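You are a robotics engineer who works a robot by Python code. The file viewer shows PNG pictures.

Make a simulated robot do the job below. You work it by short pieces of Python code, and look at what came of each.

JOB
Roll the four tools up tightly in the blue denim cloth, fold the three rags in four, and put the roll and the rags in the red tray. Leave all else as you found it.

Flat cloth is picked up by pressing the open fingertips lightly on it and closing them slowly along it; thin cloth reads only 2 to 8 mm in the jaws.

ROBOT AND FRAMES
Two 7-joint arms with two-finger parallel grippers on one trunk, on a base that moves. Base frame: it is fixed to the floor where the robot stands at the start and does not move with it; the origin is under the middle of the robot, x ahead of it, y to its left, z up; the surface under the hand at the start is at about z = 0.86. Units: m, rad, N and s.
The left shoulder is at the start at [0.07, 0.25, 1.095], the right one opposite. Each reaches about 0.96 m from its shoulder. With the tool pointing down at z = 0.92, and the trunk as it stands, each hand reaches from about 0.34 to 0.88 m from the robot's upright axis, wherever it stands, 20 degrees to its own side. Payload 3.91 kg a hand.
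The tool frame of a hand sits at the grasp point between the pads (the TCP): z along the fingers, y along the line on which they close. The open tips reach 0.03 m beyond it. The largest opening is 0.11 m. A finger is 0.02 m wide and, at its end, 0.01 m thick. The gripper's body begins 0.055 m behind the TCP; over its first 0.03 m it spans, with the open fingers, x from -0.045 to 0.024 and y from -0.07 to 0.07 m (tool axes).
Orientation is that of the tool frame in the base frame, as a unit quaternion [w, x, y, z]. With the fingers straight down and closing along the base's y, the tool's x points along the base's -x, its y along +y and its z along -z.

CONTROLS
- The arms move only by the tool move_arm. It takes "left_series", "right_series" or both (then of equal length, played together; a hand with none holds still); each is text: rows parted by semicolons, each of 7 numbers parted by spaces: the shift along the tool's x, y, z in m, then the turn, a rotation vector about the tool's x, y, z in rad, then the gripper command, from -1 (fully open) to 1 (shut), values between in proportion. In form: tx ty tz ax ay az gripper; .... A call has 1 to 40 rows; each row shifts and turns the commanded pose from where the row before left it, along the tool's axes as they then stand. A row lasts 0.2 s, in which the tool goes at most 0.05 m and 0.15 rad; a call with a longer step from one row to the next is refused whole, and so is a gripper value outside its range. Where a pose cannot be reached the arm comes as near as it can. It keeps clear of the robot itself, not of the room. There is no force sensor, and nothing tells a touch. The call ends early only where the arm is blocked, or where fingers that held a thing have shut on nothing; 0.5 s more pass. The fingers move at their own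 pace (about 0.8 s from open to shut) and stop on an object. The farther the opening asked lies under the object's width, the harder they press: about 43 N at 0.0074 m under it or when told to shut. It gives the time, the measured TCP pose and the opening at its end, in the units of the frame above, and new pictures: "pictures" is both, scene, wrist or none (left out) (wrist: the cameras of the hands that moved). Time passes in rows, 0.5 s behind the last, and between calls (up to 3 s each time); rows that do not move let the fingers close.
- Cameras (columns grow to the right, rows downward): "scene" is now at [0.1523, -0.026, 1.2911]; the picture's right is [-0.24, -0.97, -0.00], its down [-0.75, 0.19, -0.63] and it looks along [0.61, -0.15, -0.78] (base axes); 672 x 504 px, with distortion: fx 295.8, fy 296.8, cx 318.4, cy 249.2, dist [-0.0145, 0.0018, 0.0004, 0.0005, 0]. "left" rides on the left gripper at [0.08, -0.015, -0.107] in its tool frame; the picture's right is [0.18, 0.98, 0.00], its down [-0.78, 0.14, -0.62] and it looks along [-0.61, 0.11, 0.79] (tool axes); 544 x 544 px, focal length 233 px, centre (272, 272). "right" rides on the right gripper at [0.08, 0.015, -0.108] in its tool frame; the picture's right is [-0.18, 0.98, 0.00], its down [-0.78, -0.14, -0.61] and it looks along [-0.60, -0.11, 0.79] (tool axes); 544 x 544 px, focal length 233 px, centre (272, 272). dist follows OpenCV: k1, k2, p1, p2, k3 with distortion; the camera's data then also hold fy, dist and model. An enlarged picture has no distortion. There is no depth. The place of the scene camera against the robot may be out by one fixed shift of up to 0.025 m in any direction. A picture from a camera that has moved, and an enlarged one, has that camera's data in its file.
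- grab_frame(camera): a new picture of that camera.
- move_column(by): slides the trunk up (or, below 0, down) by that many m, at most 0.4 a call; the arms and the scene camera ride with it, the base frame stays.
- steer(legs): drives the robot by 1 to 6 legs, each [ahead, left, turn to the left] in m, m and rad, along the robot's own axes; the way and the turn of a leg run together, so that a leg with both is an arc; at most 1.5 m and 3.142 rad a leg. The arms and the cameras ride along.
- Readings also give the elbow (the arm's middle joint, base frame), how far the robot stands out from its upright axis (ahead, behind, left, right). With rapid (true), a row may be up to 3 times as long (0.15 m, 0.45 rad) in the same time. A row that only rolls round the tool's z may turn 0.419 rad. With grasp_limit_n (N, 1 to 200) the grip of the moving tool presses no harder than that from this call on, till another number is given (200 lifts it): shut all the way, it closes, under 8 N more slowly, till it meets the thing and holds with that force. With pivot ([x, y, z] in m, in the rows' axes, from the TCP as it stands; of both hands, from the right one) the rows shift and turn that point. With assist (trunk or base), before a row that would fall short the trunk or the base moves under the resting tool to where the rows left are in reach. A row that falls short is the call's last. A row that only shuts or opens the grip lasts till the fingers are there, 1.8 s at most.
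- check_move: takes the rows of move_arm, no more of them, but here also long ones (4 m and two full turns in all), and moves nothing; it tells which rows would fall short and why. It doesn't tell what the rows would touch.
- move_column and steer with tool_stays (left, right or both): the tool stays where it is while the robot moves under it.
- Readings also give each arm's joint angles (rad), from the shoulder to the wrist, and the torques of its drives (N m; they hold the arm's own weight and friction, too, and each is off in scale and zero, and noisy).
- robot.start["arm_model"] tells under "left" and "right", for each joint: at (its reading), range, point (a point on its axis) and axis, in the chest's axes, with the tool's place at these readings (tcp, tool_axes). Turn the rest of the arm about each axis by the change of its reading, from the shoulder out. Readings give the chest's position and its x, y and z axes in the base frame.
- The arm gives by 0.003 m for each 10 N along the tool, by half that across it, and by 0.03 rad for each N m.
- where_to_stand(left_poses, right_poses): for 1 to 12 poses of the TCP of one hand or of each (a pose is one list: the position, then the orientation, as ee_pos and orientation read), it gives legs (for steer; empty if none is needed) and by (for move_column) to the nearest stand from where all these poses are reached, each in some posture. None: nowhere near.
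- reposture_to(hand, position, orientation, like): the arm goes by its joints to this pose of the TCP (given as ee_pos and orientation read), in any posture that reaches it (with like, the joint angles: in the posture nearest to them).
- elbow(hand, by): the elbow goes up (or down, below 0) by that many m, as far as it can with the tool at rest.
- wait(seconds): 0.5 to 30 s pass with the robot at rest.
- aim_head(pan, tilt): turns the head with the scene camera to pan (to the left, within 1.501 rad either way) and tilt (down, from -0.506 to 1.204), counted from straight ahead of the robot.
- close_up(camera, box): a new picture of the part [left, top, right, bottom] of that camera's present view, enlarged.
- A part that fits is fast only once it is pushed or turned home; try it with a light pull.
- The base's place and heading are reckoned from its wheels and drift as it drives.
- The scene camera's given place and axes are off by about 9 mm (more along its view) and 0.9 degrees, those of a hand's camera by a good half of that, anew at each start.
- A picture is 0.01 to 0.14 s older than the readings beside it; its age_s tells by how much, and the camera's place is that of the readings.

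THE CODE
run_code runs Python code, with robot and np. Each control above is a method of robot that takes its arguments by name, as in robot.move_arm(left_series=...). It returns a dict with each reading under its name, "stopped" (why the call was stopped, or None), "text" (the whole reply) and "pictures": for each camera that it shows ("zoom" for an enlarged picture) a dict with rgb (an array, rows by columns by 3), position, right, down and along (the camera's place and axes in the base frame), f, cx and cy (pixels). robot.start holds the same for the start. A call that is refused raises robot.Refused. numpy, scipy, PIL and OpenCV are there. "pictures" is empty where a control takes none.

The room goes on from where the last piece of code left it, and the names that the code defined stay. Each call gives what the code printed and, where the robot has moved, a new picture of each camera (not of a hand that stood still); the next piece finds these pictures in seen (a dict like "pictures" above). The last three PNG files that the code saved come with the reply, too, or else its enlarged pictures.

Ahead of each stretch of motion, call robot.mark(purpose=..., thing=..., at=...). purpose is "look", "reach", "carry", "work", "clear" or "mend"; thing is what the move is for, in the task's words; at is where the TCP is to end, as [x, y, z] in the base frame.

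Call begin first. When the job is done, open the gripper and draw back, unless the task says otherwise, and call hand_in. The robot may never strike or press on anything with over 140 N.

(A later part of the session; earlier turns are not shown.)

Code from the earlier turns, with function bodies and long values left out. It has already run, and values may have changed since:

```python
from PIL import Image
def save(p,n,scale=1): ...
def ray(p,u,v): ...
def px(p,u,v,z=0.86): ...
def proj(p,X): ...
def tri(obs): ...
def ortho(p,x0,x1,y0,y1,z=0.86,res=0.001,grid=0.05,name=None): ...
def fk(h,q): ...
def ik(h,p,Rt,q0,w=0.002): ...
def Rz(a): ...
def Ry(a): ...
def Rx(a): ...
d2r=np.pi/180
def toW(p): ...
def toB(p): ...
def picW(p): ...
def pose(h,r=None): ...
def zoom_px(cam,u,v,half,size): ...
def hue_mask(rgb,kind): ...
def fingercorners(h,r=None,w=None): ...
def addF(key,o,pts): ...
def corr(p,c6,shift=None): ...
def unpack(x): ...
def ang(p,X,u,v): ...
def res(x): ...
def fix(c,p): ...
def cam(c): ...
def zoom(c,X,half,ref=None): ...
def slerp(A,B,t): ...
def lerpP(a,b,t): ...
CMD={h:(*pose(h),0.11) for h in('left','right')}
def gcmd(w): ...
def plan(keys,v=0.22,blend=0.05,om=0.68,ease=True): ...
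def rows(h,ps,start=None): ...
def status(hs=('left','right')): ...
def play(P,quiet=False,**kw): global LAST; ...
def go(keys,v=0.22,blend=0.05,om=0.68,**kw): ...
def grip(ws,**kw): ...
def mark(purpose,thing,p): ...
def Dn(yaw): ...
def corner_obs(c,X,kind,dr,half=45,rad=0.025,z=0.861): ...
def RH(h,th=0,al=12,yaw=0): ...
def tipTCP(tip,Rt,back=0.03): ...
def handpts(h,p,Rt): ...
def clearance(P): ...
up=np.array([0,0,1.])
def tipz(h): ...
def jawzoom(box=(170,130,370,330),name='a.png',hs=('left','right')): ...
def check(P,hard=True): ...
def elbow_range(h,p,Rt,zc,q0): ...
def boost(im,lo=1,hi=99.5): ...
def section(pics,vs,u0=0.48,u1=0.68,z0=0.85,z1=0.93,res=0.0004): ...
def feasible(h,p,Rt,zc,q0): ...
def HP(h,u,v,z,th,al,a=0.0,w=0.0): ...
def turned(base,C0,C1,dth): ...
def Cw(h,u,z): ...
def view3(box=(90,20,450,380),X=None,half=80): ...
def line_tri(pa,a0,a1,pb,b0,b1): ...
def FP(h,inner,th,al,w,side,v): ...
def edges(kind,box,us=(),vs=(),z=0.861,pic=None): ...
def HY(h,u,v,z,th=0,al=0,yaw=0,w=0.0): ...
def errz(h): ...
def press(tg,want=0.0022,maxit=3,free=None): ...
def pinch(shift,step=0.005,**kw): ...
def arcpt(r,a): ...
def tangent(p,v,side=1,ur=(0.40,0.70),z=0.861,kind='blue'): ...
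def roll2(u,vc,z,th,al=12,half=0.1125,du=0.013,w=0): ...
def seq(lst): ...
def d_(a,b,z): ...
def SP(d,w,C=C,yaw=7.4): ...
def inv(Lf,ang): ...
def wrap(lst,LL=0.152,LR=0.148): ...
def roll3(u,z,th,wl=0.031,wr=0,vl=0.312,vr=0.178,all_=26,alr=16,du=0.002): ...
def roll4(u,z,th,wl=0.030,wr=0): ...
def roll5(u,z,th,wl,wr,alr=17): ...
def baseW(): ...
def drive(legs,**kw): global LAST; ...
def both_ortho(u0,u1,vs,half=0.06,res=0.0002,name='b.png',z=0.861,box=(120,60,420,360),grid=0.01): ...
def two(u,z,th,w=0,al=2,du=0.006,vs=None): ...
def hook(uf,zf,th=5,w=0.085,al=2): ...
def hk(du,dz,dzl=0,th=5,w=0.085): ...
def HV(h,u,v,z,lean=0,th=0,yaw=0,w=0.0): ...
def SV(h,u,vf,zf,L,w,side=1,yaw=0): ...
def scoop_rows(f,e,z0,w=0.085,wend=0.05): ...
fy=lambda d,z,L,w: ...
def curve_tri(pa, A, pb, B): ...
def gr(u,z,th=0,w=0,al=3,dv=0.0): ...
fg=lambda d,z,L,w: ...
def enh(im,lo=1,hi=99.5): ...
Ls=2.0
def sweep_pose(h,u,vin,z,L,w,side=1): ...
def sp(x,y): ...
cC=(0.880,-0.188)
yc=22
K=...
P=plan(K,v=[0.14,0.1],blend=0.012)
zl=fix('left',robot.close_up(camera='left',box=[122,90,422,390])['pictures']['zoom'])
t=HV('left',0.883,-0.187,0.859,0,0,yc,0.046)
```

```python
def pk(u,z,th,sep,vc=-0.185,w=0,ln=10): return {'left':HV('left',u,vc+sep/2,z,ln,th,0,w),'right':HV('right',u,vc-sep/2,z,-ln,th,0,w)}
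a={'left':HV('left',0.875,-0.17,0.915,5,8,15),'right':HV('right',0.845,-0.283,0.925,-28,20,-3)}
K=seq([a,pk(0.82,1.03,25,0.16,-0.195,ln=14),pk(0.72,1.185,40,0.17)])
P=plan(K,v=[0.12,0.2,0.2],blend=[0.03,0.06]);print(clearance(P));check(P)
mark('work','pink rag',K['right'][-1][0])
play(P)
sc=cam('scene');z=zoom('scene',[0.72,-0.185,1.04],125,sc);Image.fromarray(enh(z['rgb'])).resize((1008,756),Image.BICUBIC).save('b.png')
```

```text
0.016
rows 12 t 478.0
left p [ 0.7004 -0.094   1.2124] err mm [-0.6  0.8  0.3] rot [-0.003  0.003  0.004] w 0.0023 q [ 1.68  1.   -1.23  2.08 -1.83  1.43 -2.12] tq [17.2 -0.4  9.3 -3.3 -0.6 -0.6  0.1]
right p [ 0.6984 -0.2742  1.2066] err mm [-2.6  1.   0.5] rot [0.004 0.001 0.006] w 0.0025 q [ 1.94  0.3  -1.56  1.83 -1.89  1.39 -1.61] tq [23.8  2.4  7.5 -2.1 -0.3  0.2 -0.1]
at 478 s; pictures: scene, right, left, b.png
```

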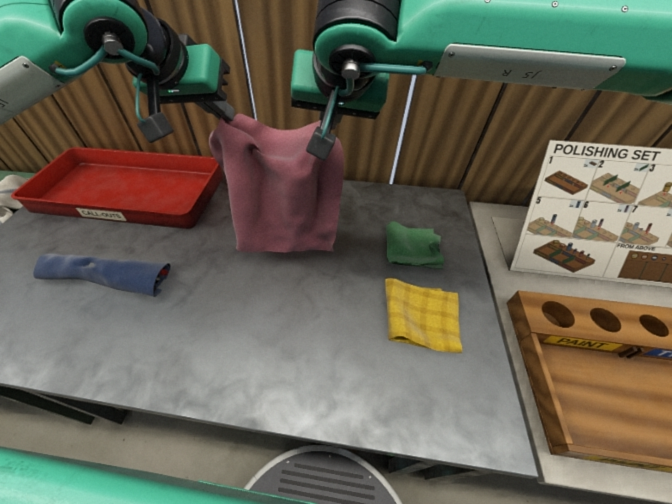

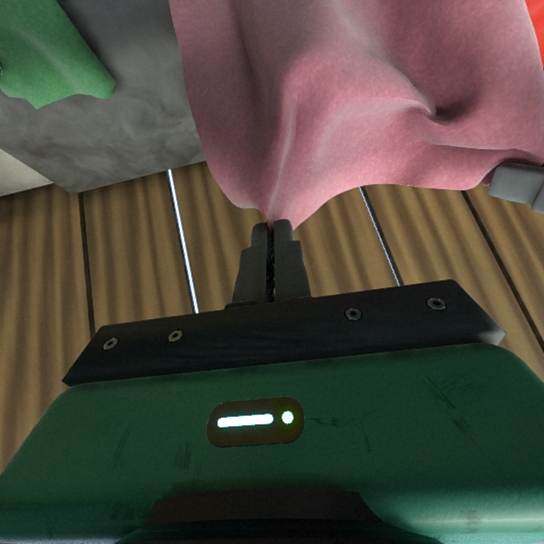

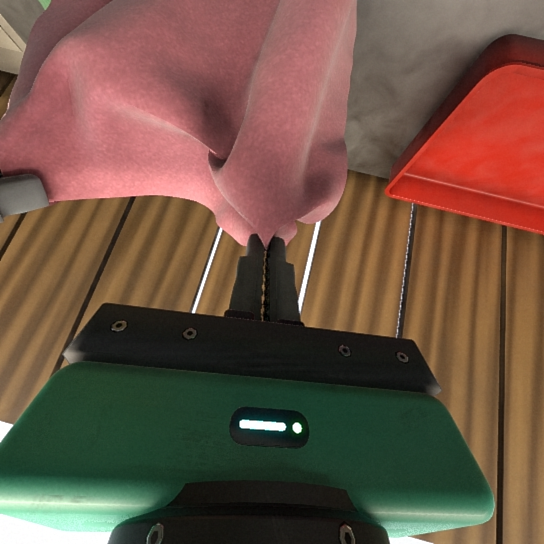

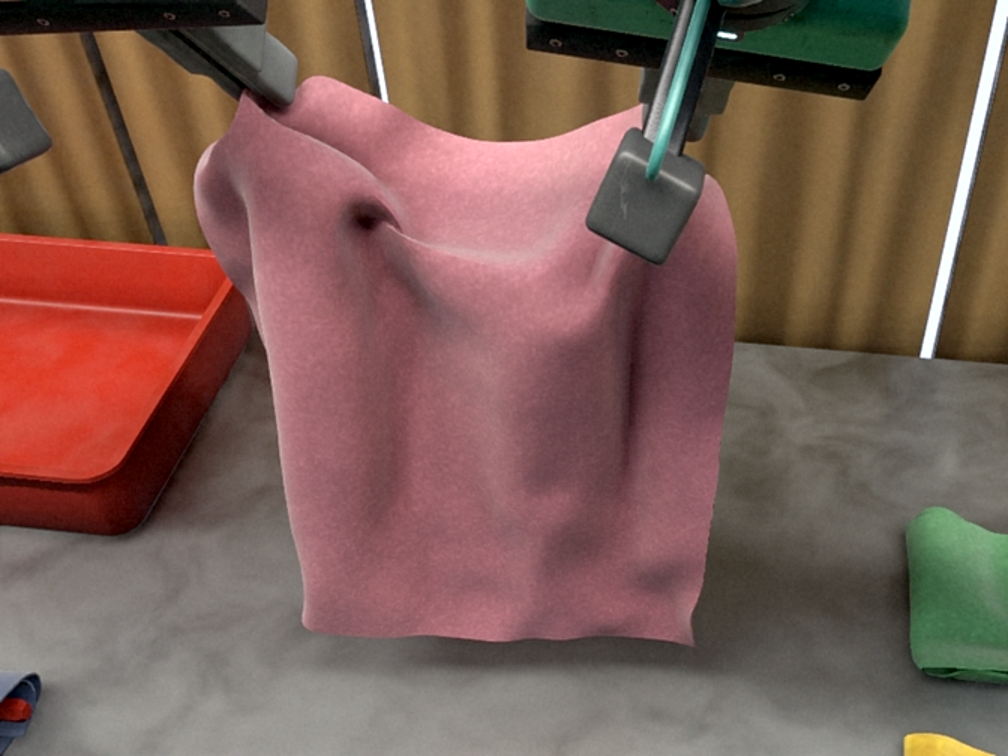

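```python
def onplane_u(p,x,y,u):
    o,d=ray(p,x,y);return o+d*(u-o[0])/d[0]
for q in [(305,628),(694,645),(500,141),(320,76),(280,107)]: print(q,onplane_u(z,q[0]/1.5,q[1]/1.5,0.72))
K=seq([pk(0.72,1.18,42,0.20,ln=12)])
mark('work','pink rag',K['right'][-1][0])
go(K,v=0.06)
sc=cam('scene');z=zoom('scene',[0.72,-0.185,1.04],125,sc);Image.fromarray(enh(z['rgb'])).resize((1008,756),Image.BICUBIC).save('b.png')
```

```text
(305, 628) [ 0.72   -0.0306  0.8243]
(694, 645) [ 0.72   -0.2839  0.8524]
(500, 141) [ 0.72   -0.1924  1.1667]
(320, 76) [ 0.72   -0.1194  1.189 ]
(280, 107) [ 0.72   -0.0988  1.1747]
rows 2 t 479.4
left p [ 0.6992 -0.0787  1.2066] err mm [-1.2  0.1  0.3] rot [0.002 0.006 0.006] w 0.0023 q [ 1.68  1.06 -1.24  2.1  -1.83  1.35 -2.16] tq [15.6 -1.1  8.7 -4.1 -0.7 -0.7  0.2]
right p [ 0.698  -0.2903  1.201 ] err mm [-2.4  1.   0.7] rot [-0.002 -0.002  0.004] w 0.0025 q [ 1.93  0.35 -1.57  1.89 -1.94  1.35 -1.6 ] tq [22.6  0.8  6.9 -2.  -0.3  0.2 -0.1]
at 480 s; pictures: scene, right, left, b.png
```

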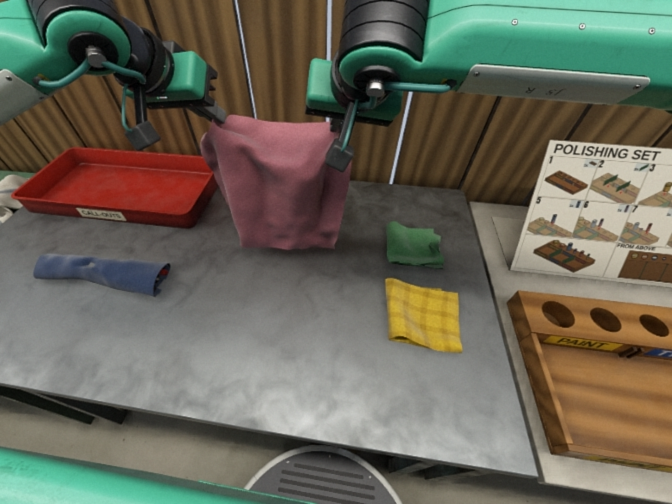

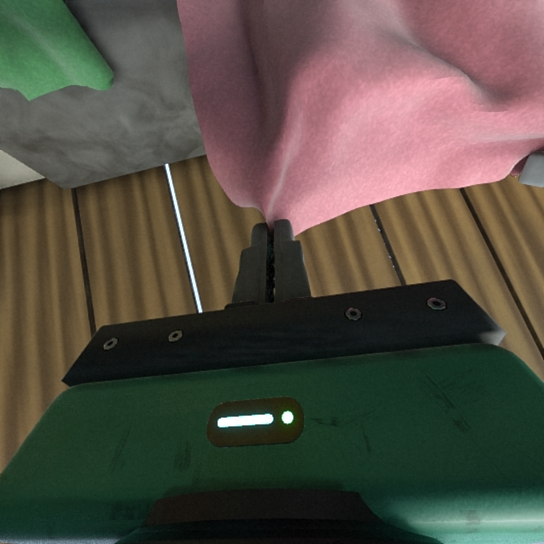

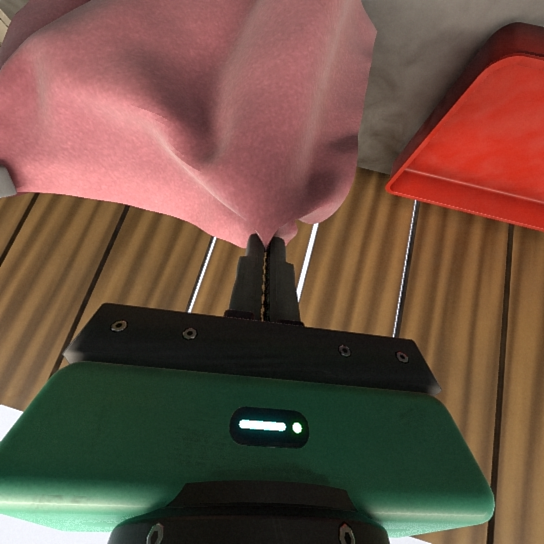

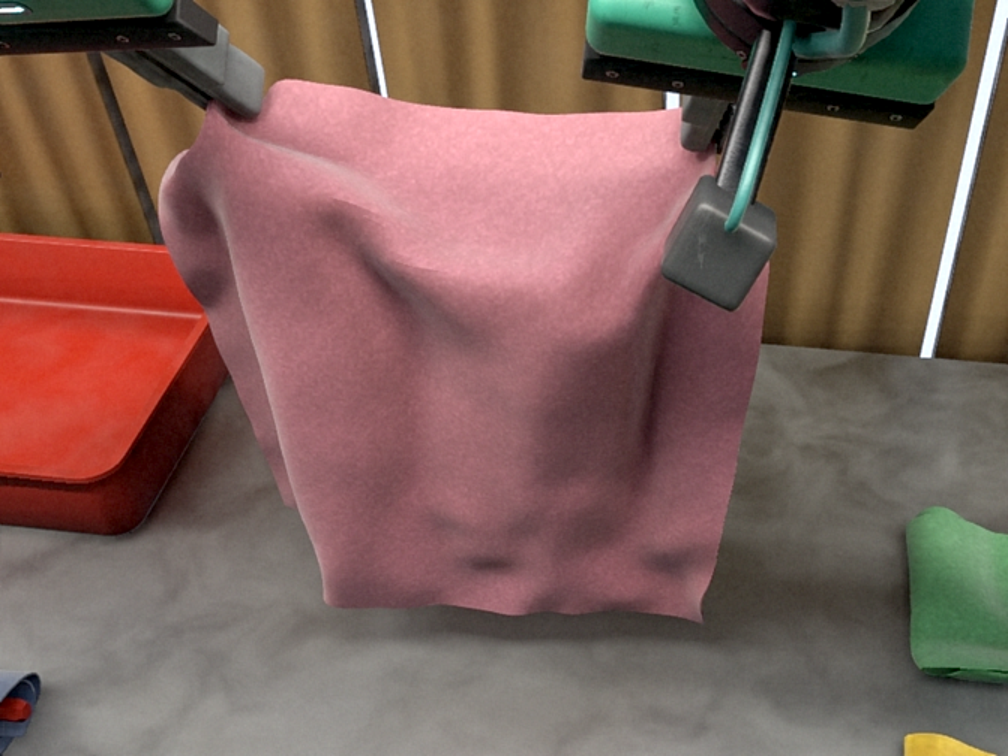

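```python
for q in [(285,505),(327,603),(430,604),(520,613),(620,612),(703,622)]: print(q,[px(z,q[0]/1.5,q[1]/1.5,zz) for zz in (0.875,0.89,0.905)])
zb=zoom('scene',[0.70,-0.17,0.90],70,sc);Image.fromarray(enh(zb['rgb'])).resize((1008,756),Image.BICUBIC).save('b.png')
Z=jawzoom((0,0,544,544))
```

```text
(285, 505) [array([ 0.779 , -0.0082,  0.875 ]), array([ 0.7646, -0.0169,  0.89  ]), array([ 0.7501, -0.0256,  0.905 ])]
(327, 603) [array([ 0.7012, -0.0623,  0.875 ]), array([ 0.689 , -0.0695,  0.89  ]), array([ 0.6767, -0.0767,  0.905 ])]
(430, 604) [array([ 0.7096, -0.1241,  0.875 ]), array([ 0.6971, -0.1296,  0.89  ]), array([ 0.6846, -0.1351,  0.905 ])]
(520, 613) [array([ 0.7105, -0.1794,  0.875 ]), array([ 0.698 , -0.1833,  0.89  ]), array([ 0.6855, -0.1873,  0.905 ])]
(620, 612) [array([ 0.7201, -0.2385,  0.875 ]), array([ 0.7073, -0.2408,  0.89  ]), array([ 0.6945, -0.2431,  0.905 ])]
(703, 622) [array([ 0.7195, -0.2885,  0.875 ]), array([ 0.7068, -0.2894,  0.89  ]), array([ 0.694 , -0.2903,  0.905 ])]
at 482 s; pictures: b.png, a.png
```

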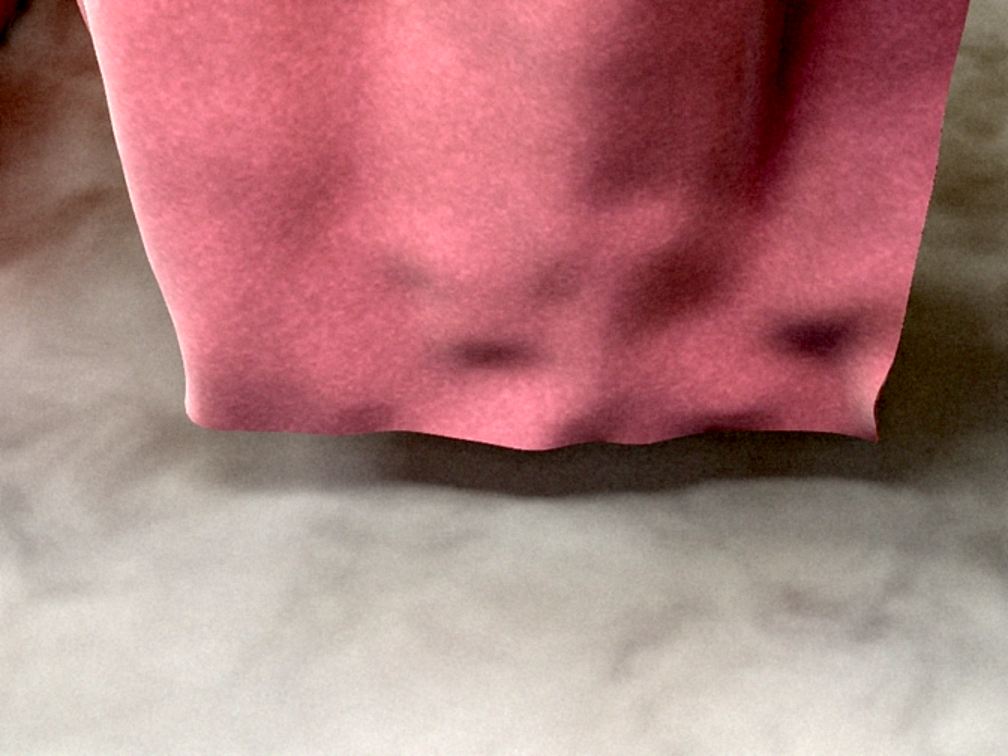

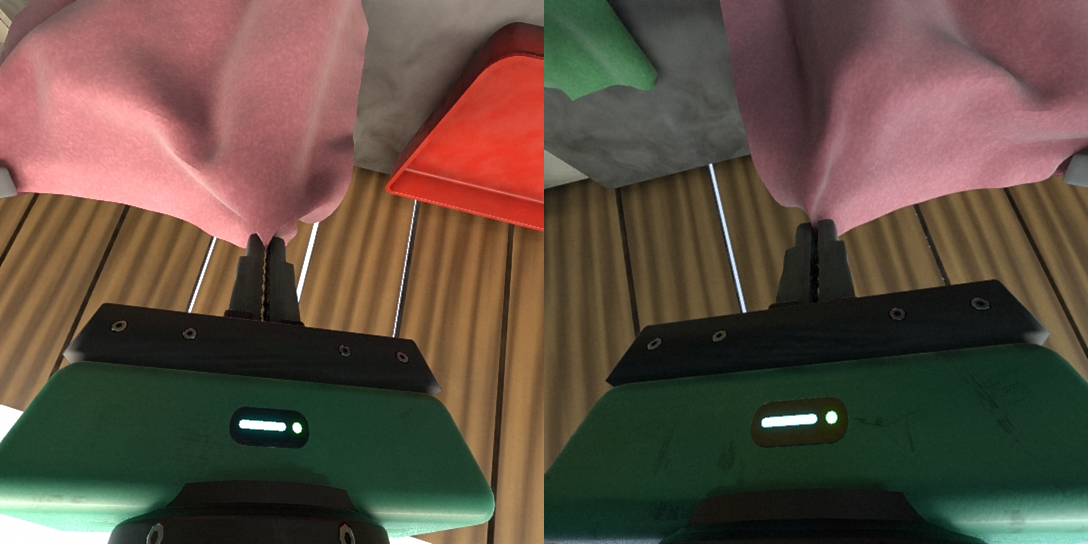

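```python
K=seq([pk(0.695,1.155,36,0.204,ln=12),pk(0.60,1.065,16,0.204),pk(0.50,0.975,-4,0.204,ln=8)])
P=plan(K,v=[0.14,0.2,0.2],blend=[0.02,0.05]);print(clearance(P));check(P)
mark('work','pink rag',K['right'][-1][0])
play(P)
sc=cam('scene');z=zoom('scene',[0.60,-0.17,0.87],115,sc);Image.fromarray(enh(z['rgb'])).resize((1008,756),Image.BICUBIC).save('b.png')
ortho(z,0.44,0.80,-0.40,0.06,z=0.861,res=0.0005,grid=0.02,name='a.png');
```

```text
0.076
rows 9 t 484.5
left p [ 0.5019 -0.079   1.0084] err mm [-0.1 -0.2 -0.7] rot [-0.004  0.001 -0.   ] w 0.0023 q [ 1.45  1.18 -1.42  2.36 -1.45  1.53 -1.96] tq [12.5  1.8  7.3 -1.6 -0.2 -0.4  0.1]
right p [ 0.5009 -0.2913  1.0027] err mm [-1.2 -0.1 -0.4] rot [-0.005  0.004  0.004] w 0.0025 q [ 1.63  0.3  -1.62  2.09 -1.5   1.36 -1.36] tq [21.2  1.3  6.8  0.6  0.3  0.2  0.1]
at 485 s; pictures: scene, right, left, b.png, a.png
```

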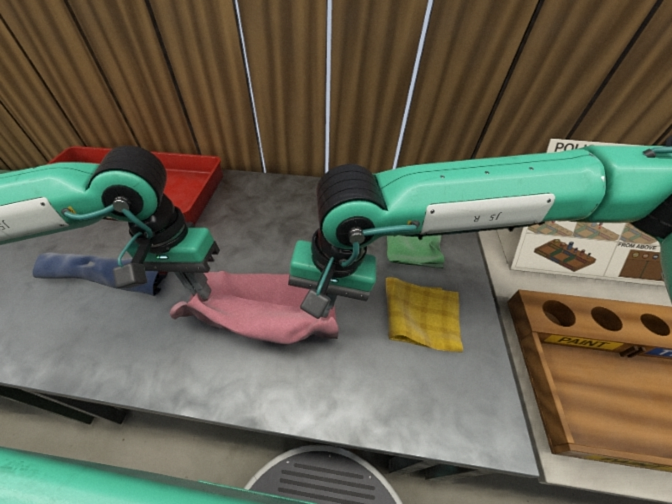

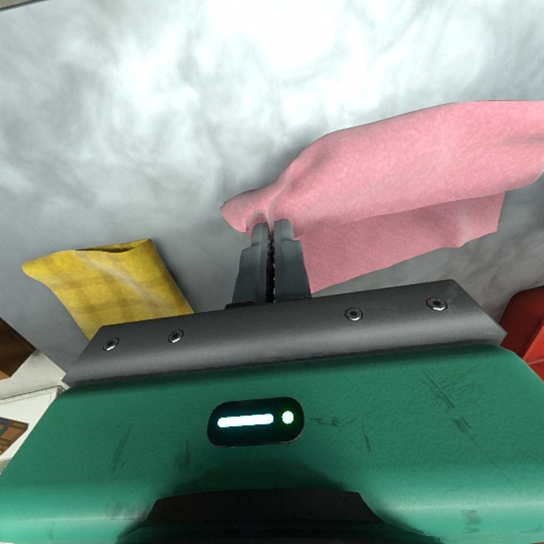

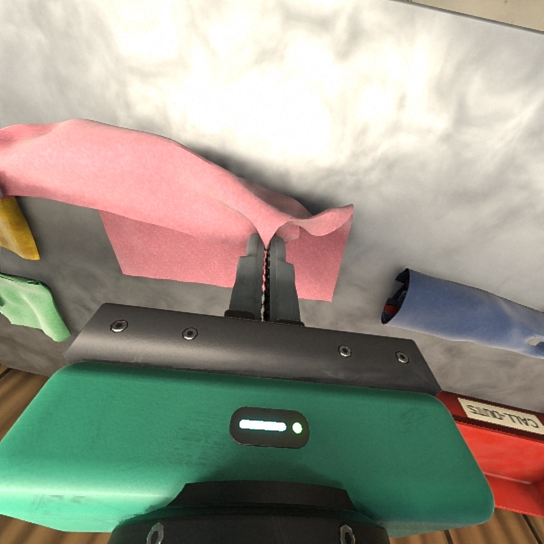

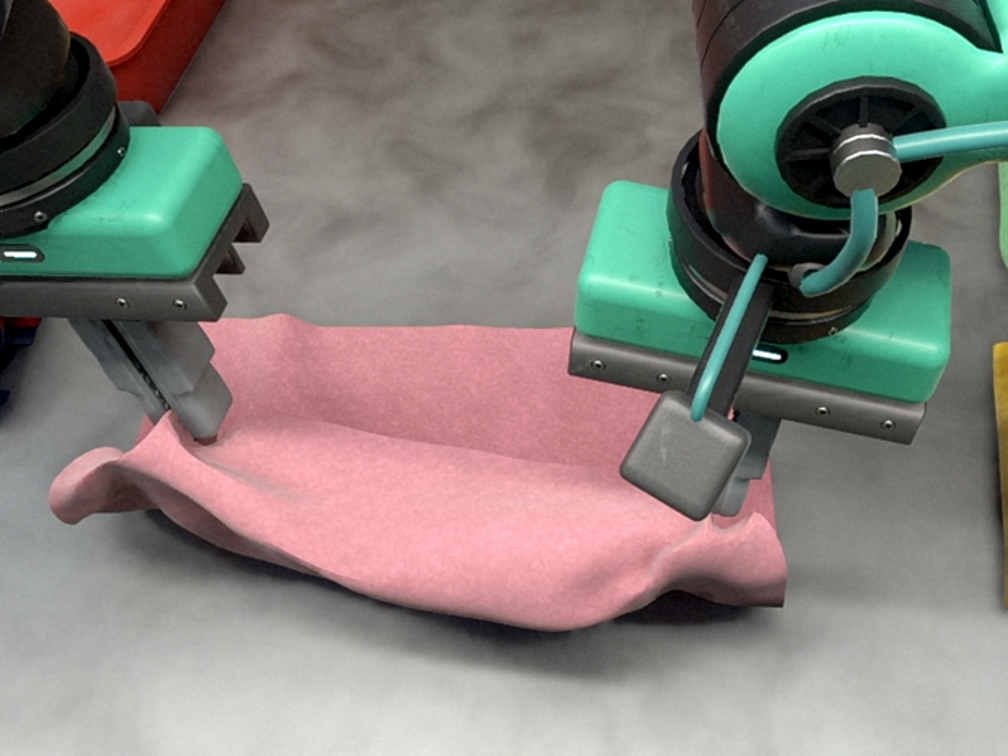

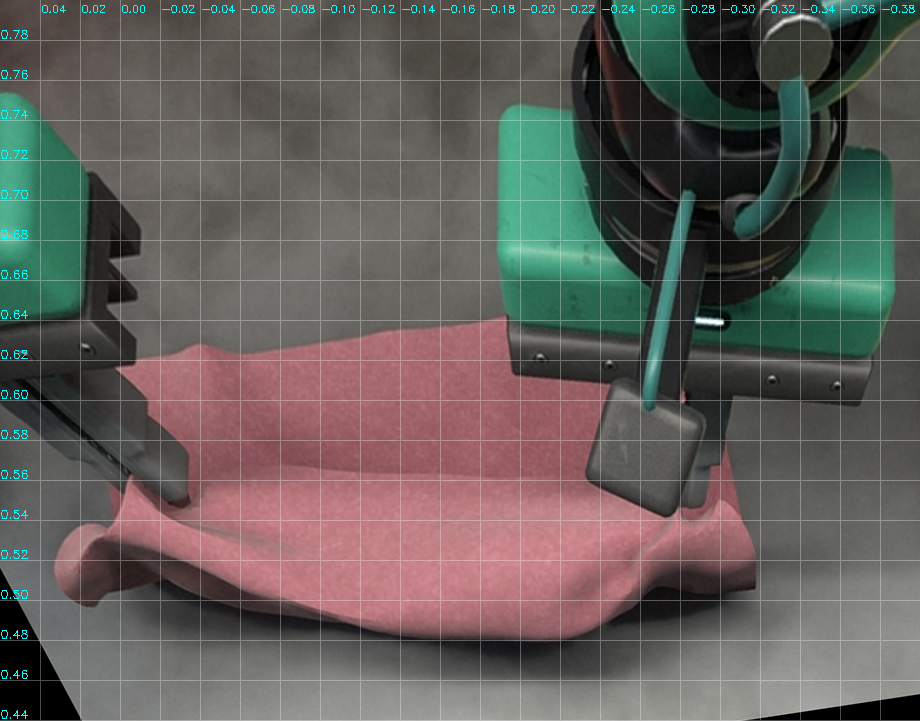

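```python
L=cam('left');Rr=cam('right')
a=ortho(L,0.44,0.72,-0.38,0.08,z=0.861,res=0.0006,grid=0.02);b=ortho(Rr,0.44,0.72,-0.38,0.08,z=0.861,res=0.0006,grid=0.02)
Image.fromarray(np.vstack([a,b])).save('a.png')
print(px(L,331,301,0.861),px(L,123,275,0.861),px(L,353,205,0.861),px(Rr,497,231,0.861))
print(tipz('left'),tipz('right'))
```

```text
[0.6197 0.0141 0.861 ] [ 0.6611 -0.2914  0.861 ] [ 0.4867 -0.0063  0.861 ] [0.6174 0.0075 0.861 ]
[ 0.4998 -0.0833  0.9788] [ 0.4987 -0.2873  0.9731]
at 488 s; pictures: a.png
```

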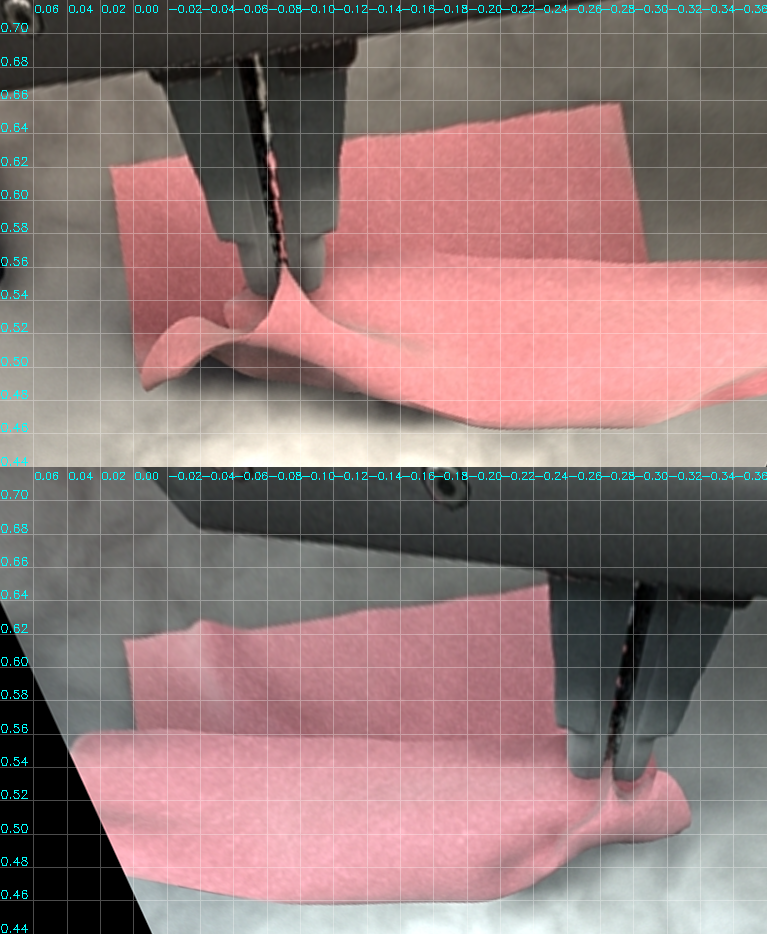

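```python
def pk2(cu,cv,z,th,sep,yaw,w=0,ln=8):
    d=np.array([-np.sin(yaw*d2r),np.cos(yaw*d2r)])*sep/2
    return {'left':HV('left',cu+d[0],cv+d[1],z,ln,th,yaw,w),'right':HV('right',cu-d[0],cv-d[1],z,-ln,th,yaw,w)}
K=seq([pk2(0.555,-0.160,0.945,-8,0.206,5),pk2(0.605,-0.145,0.905,-10,0.208,7.5,ln=6),pk2(0.620,-0.141,0.890,-8,0.208,7.5,ln=5)])
P=plan(K,v=[0.15,0.14,0.08],blend=[0.03,0.008]);print(clearance(P));check(P)
mark('work','pink rag',K['right'][-1][0])
play(P)
sc=cam('scene');z=zoom('scene',[0.57,-0.15,0.87],115,sc);Image.fromarray(enh(z['rgb'])).resize((1008,756),Image.BICUBIC).save('b.png')
L=cam('left');Rr=cam('right')
a=ortho(L,0.44,0.72,-0.38,0.08,z=0.861,res=0.0006,grid=0.02);b=ortho(Rr,0.44,0.72,-0.38,0.08,z=0.861,res=0.0006,grid=0.02)
Image.fromarray(np.vstack([a,b])).save('a.png')
```

```text
0.068
rows 8 t 493.4
left p [ 0.6096 -0.0348  0.9236] err mm [-0.6 -0.  -0.5] rot [-0.003  0.004 -0.003] w 0.0023 q [ 1.32  1.07 -1.49  1.97 -1.57  1.49 -2.12] tq [16.8  4.2  9.   0.  -0.1 -0.3  0.2]
right p [ 0.6361 -0.246   0.9178] err mm [-2.   0.1 -0.3] rot [ 0.001 -0.004  0.001] w 0.0025 q [ 1.49  0.14 -1.7   1.54 -1.49  1.39 -1.89] tq [25.7  0.6  7.5  1.4  0.4  0.2 -0. ]
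at 493 s; pictures: scene, right, left, b.png, a.png
```

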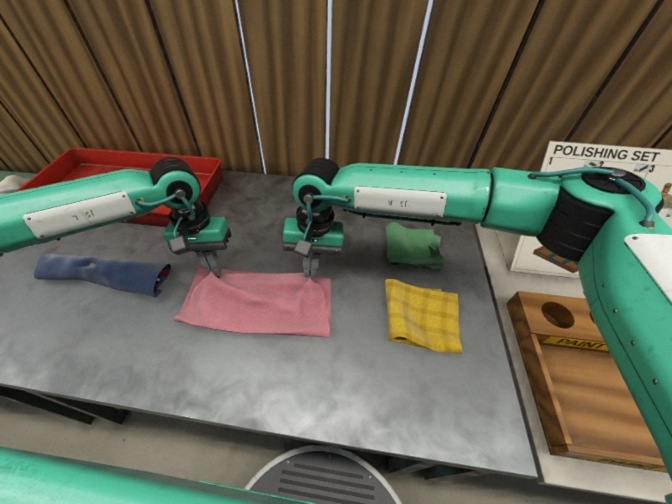

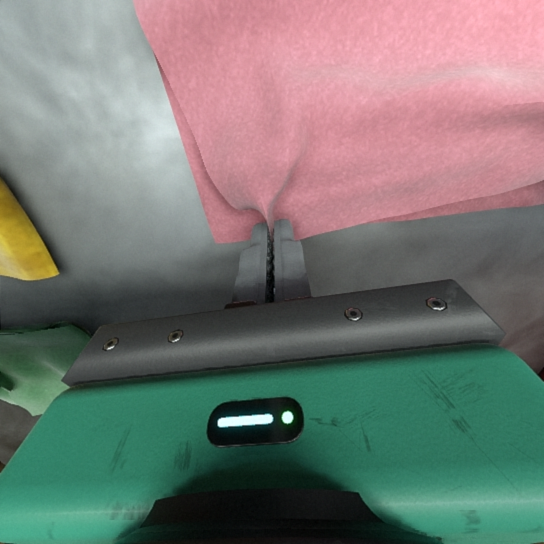

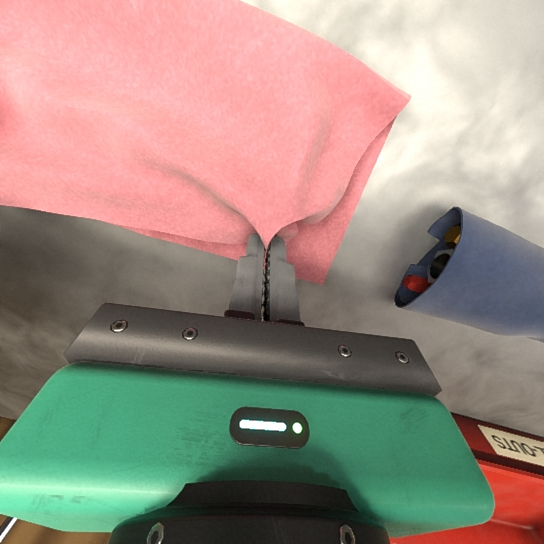

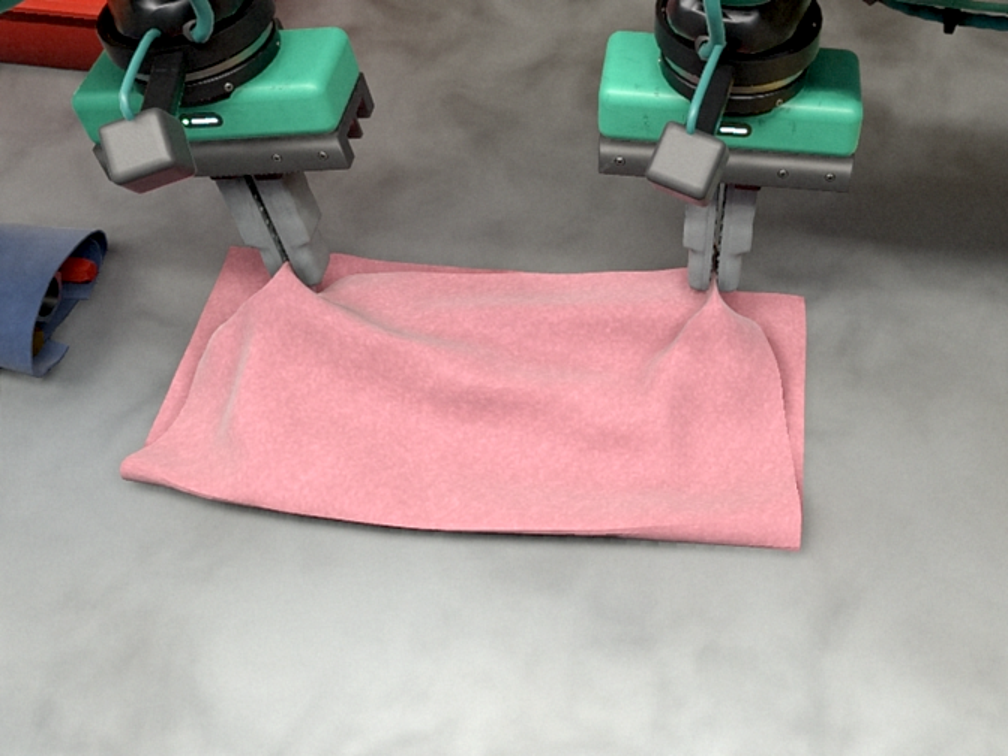

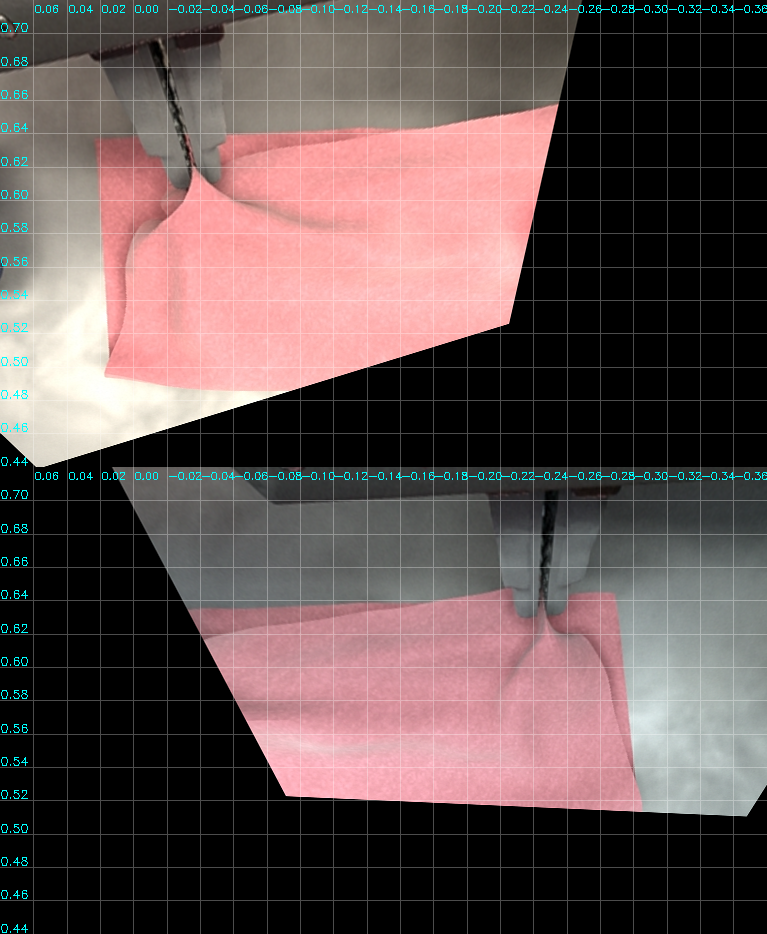

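```python
Z=jawzoom((212,170,332,290))
a=zoom('scene',tipz('left')-up*0.01,22,sc);b=zoom('scene',tipz('right')-up*0.01,22,sc)
Image.fromarray(np.hstack([enh(a['rgb']),enh(b['rgb'])])).save('b.png')
Image.fromarray(np.hstack([enh(z_['rgb']) for z_ in Z])).save('a.png')
```

```text
at 493 s; pictures: b.png, a.png
```

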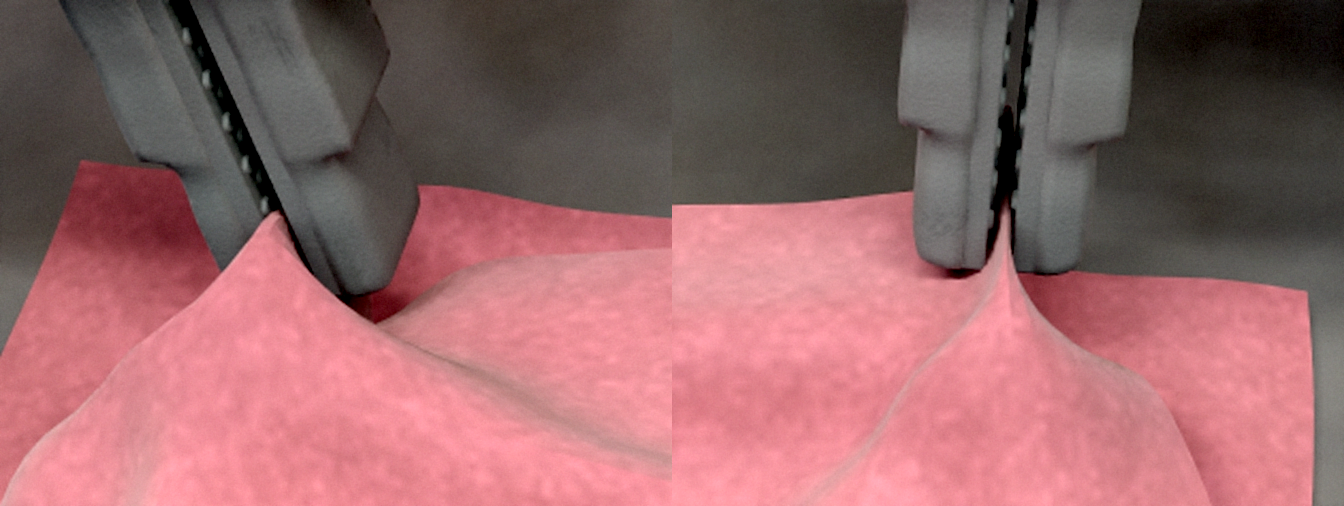

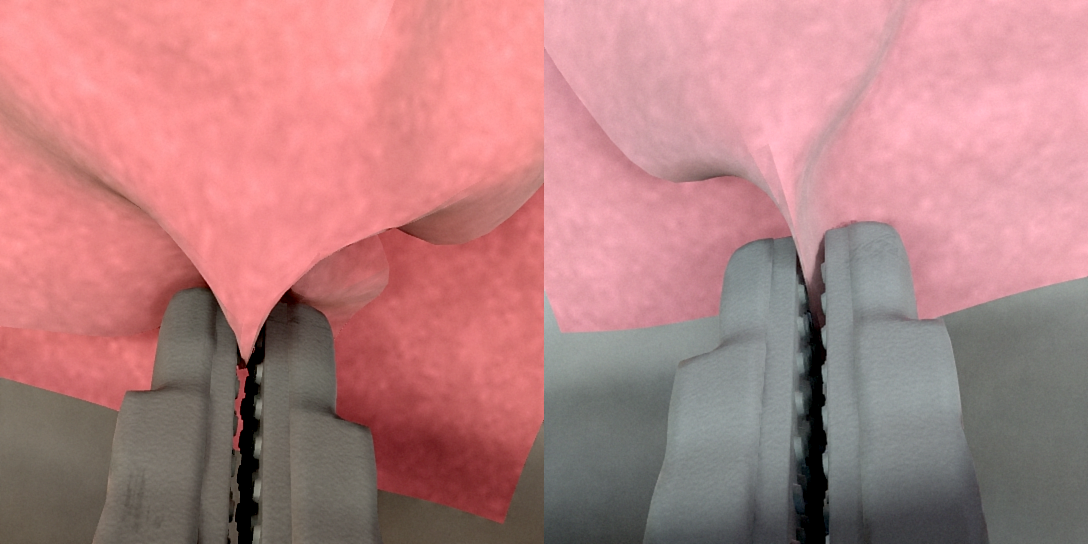

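```python
cu,cv,yw=0.630,-0.133,2
def pk3(inner,zl,zr_,w,ln=1,th=0):
    o={}
    for h,s_,zz in (('left',1,zl),('right',-1,zr_)):
        r=s_*(inner+w/2);o[h]=HV(h,cu-np.sin(yw*d2r)*r,cv+np.cos(yw*d2r)*r,zz,s_*ln,th,yw,w)
    return o
K=seq([pk3(0.102,0.884,0.884,0,4,-5),pk3(0.087,0.866,0.866,0,2,-1),pk3(0.085,0.860,0.861,0)])
P=plan(K,v=[0.07,0.06,0.03],blend=[0.004,0.002]);print(clearance(P));check(P)
mark('work','pink rag',K['right'][-1][0])
play(P,quiet=True);print({h:round(1000*errz(h),1) for h in CMD})
Z=jawzoom((172,130,372,330))
```

```text
0.014
{'left': np.float64(4.8), 'right': np.float64(1.3)}
at 495 s; pictures: scene, right, left, a.png
```

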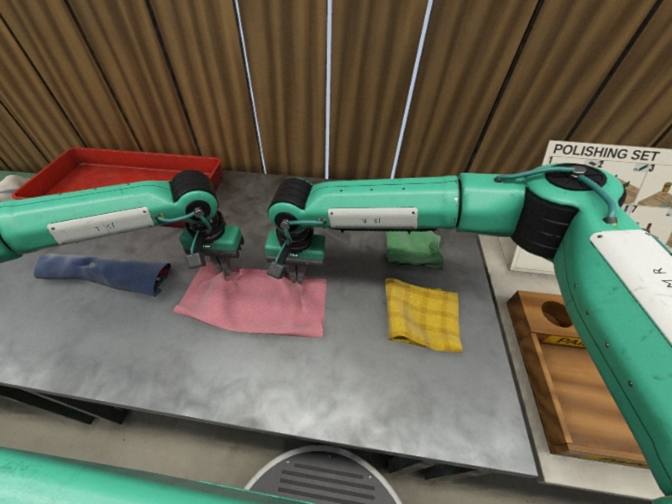

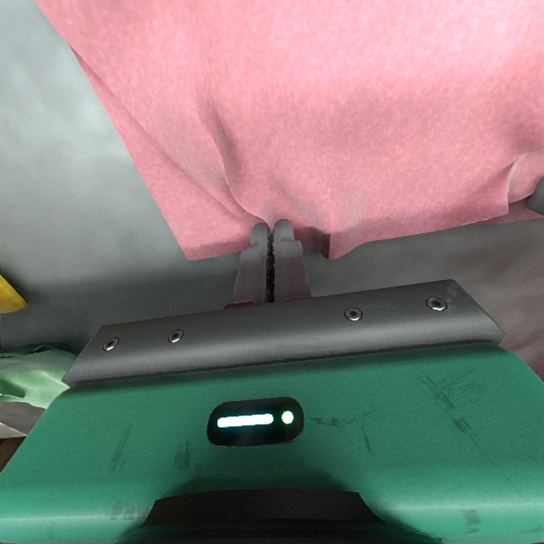

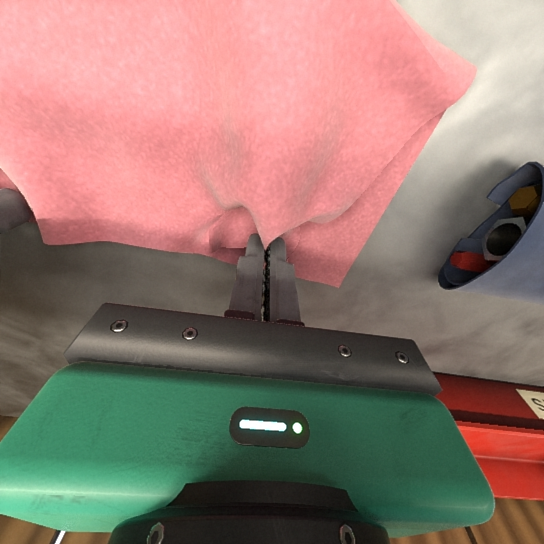

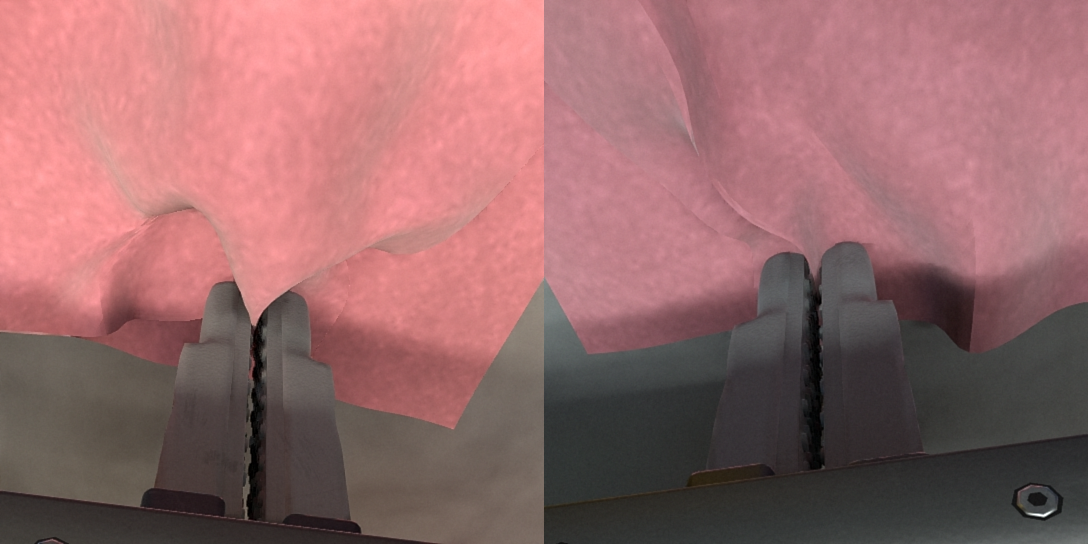

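```python
L_=[pk3(0.085+0.018*t,0.8622-0.0008*t,0.8607,w) for t,w in zip(np.linspace(0.12,1,8),(0.008,0.014,0.020,0.026,0.032,0.038,0.043,0.047))]
L_+=[pk3(0.103,0.868,0.868,0.047),pk3(0.103,0.885,0.885,0.047,3),pk3(0.104,0.90,0.90,0.047,4)]
P=seq(L_);print(clearance(P));check(P)
mark('work','pink rag',L_[7]['right'][0])
play(P)
sc=cam('scene');z=zoom('scene',[0.57,-0.15,0.87],105,sc);Image.fromarray(enh(z['rgb'])).resize((1008,756),Image.BICUBIC).save('b.png')
L=cam('left');Rr=cam('right')
a=ortho(L,0.46,0.68,-0.34,0.06,z=0.862,res=0.0005,grid=0.02);b=ortho(Rr,0.46,0.68,-0.34,0.06,z=0.862,res=0.0005,grid=0.02)
Image.fromarray(np.vstack([a,b])).save('a.png')
```

```text
0.026
rows 11 t 497.8
left p [ 0.6254 -0.0033  0.9341] err mm [-0.   0.2 -0.3] rot [-0.001 -0.002 -0.002] w 0.0465 q [ 1.36  1.14 -1.5   1.99 -1.66  1.44 -2.26] tq [16.1  4.   8.9 -0.9 -0.2 -0.2  0.3]
right p [ 0.6337 -0.2624  0.9286] err mm [-0.8  0.1  0.2] rot [-0.001  0.002  0.004] w 0.0465 q [ 1.54  0.19 -1.73  1.67 -1.61  1.35 -1.7 ] tq [24.6  0.2  7.8  0.8  0.4  0.3 -0.1]
at 498 s; pictures: scene, right, left, b.png, a.png
```

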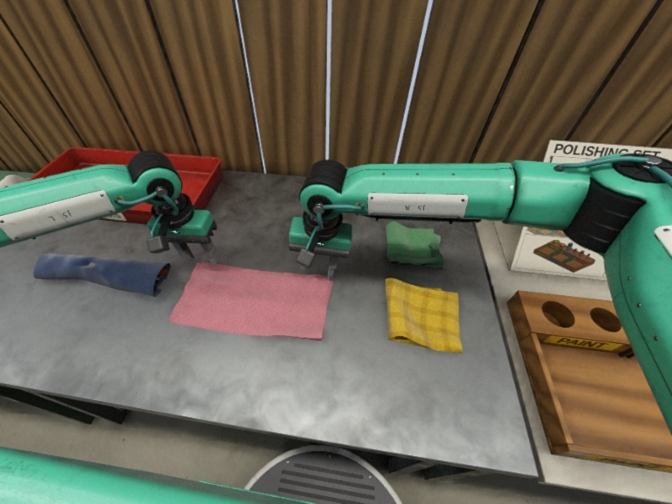

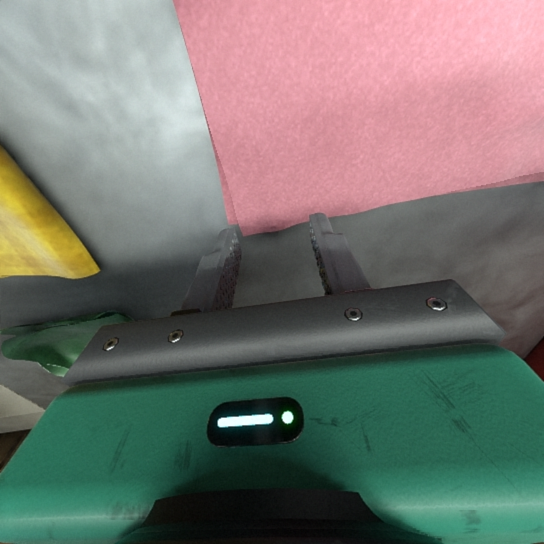

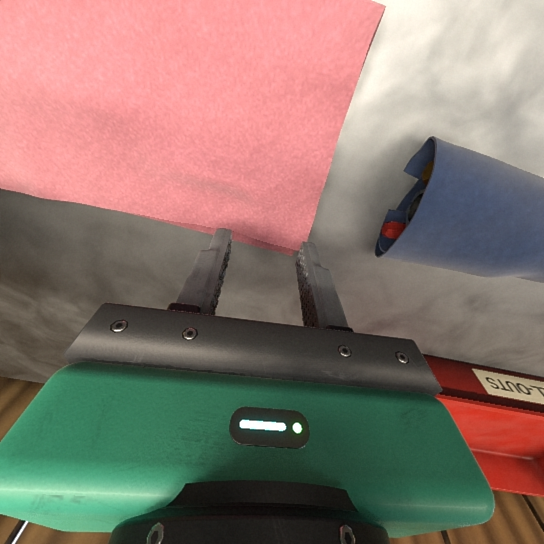

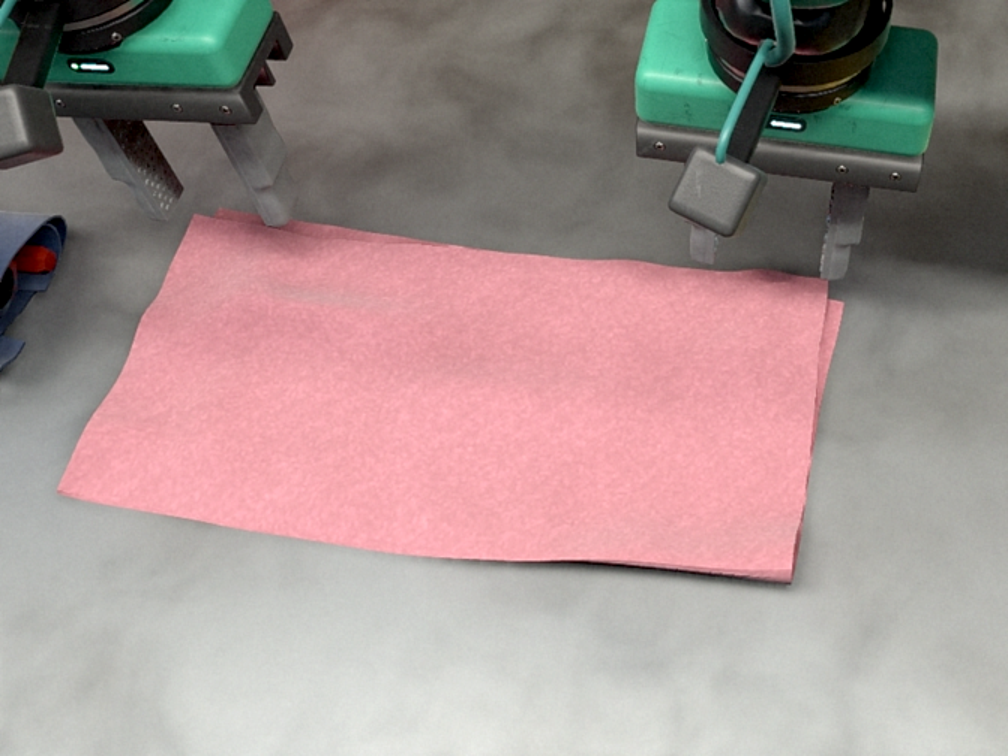

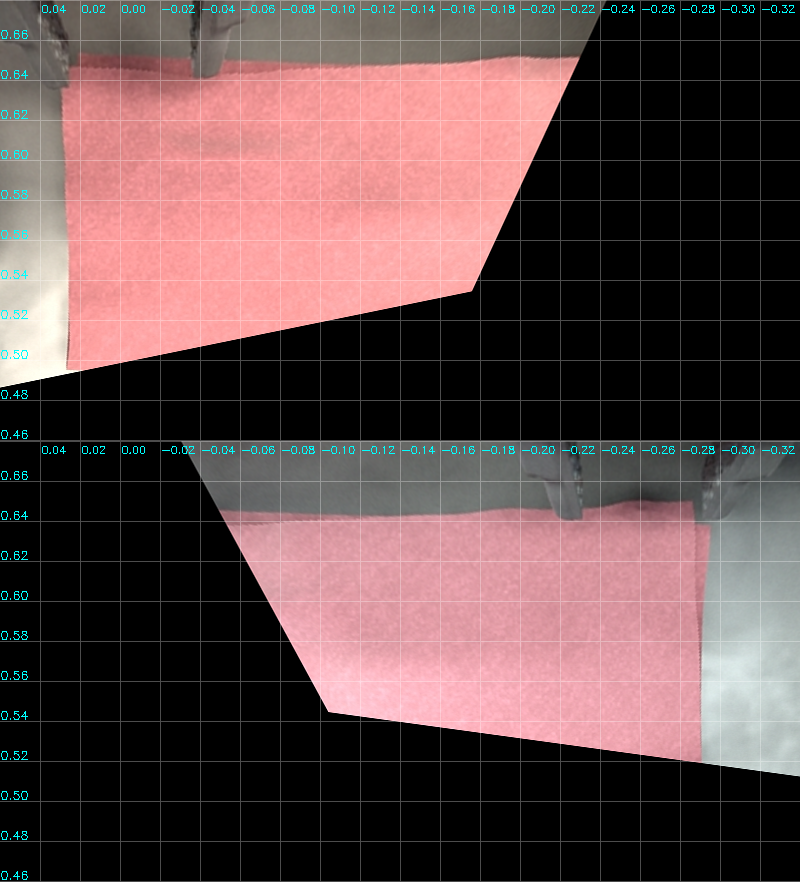

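```python
upk=0.570;vin=-0.0135;w0=0.046
K={'left':[sweep_pose('left',0.585,vin,0.892,3,w0),sweep_pose('left',upk,vin,0.872,Ls,w0),sweep_pose('left',upk,vin,0.867,Ls,w0)],
   'right':[HV('right',0.63,-0.40,0.95,-6,0,0,0.046),HV('right',0.62,-0.56,0.98,-8,0,0,0.046),HV('right',0.62,-0.58,0.98,-8,0,0,0.046)]}
P=plan(K,v=[0.22,0.24,0.1],blend=[0.04,0.005]);print(clearance(P));check(P)
mark('reach','pink rag',K['left'][-1][0])
play(P,quiet=True)
L=cam('left');ortho(L,0.48,0.67,-0.07,0.09,z=0.862,res=0.0003,grid=0.01,name='a.png');print(tipz('left'))
```

```text
0.133
[0.5696 0.0091 0.8727]
at 501 s; pictures: scene, right, left, a.png
```

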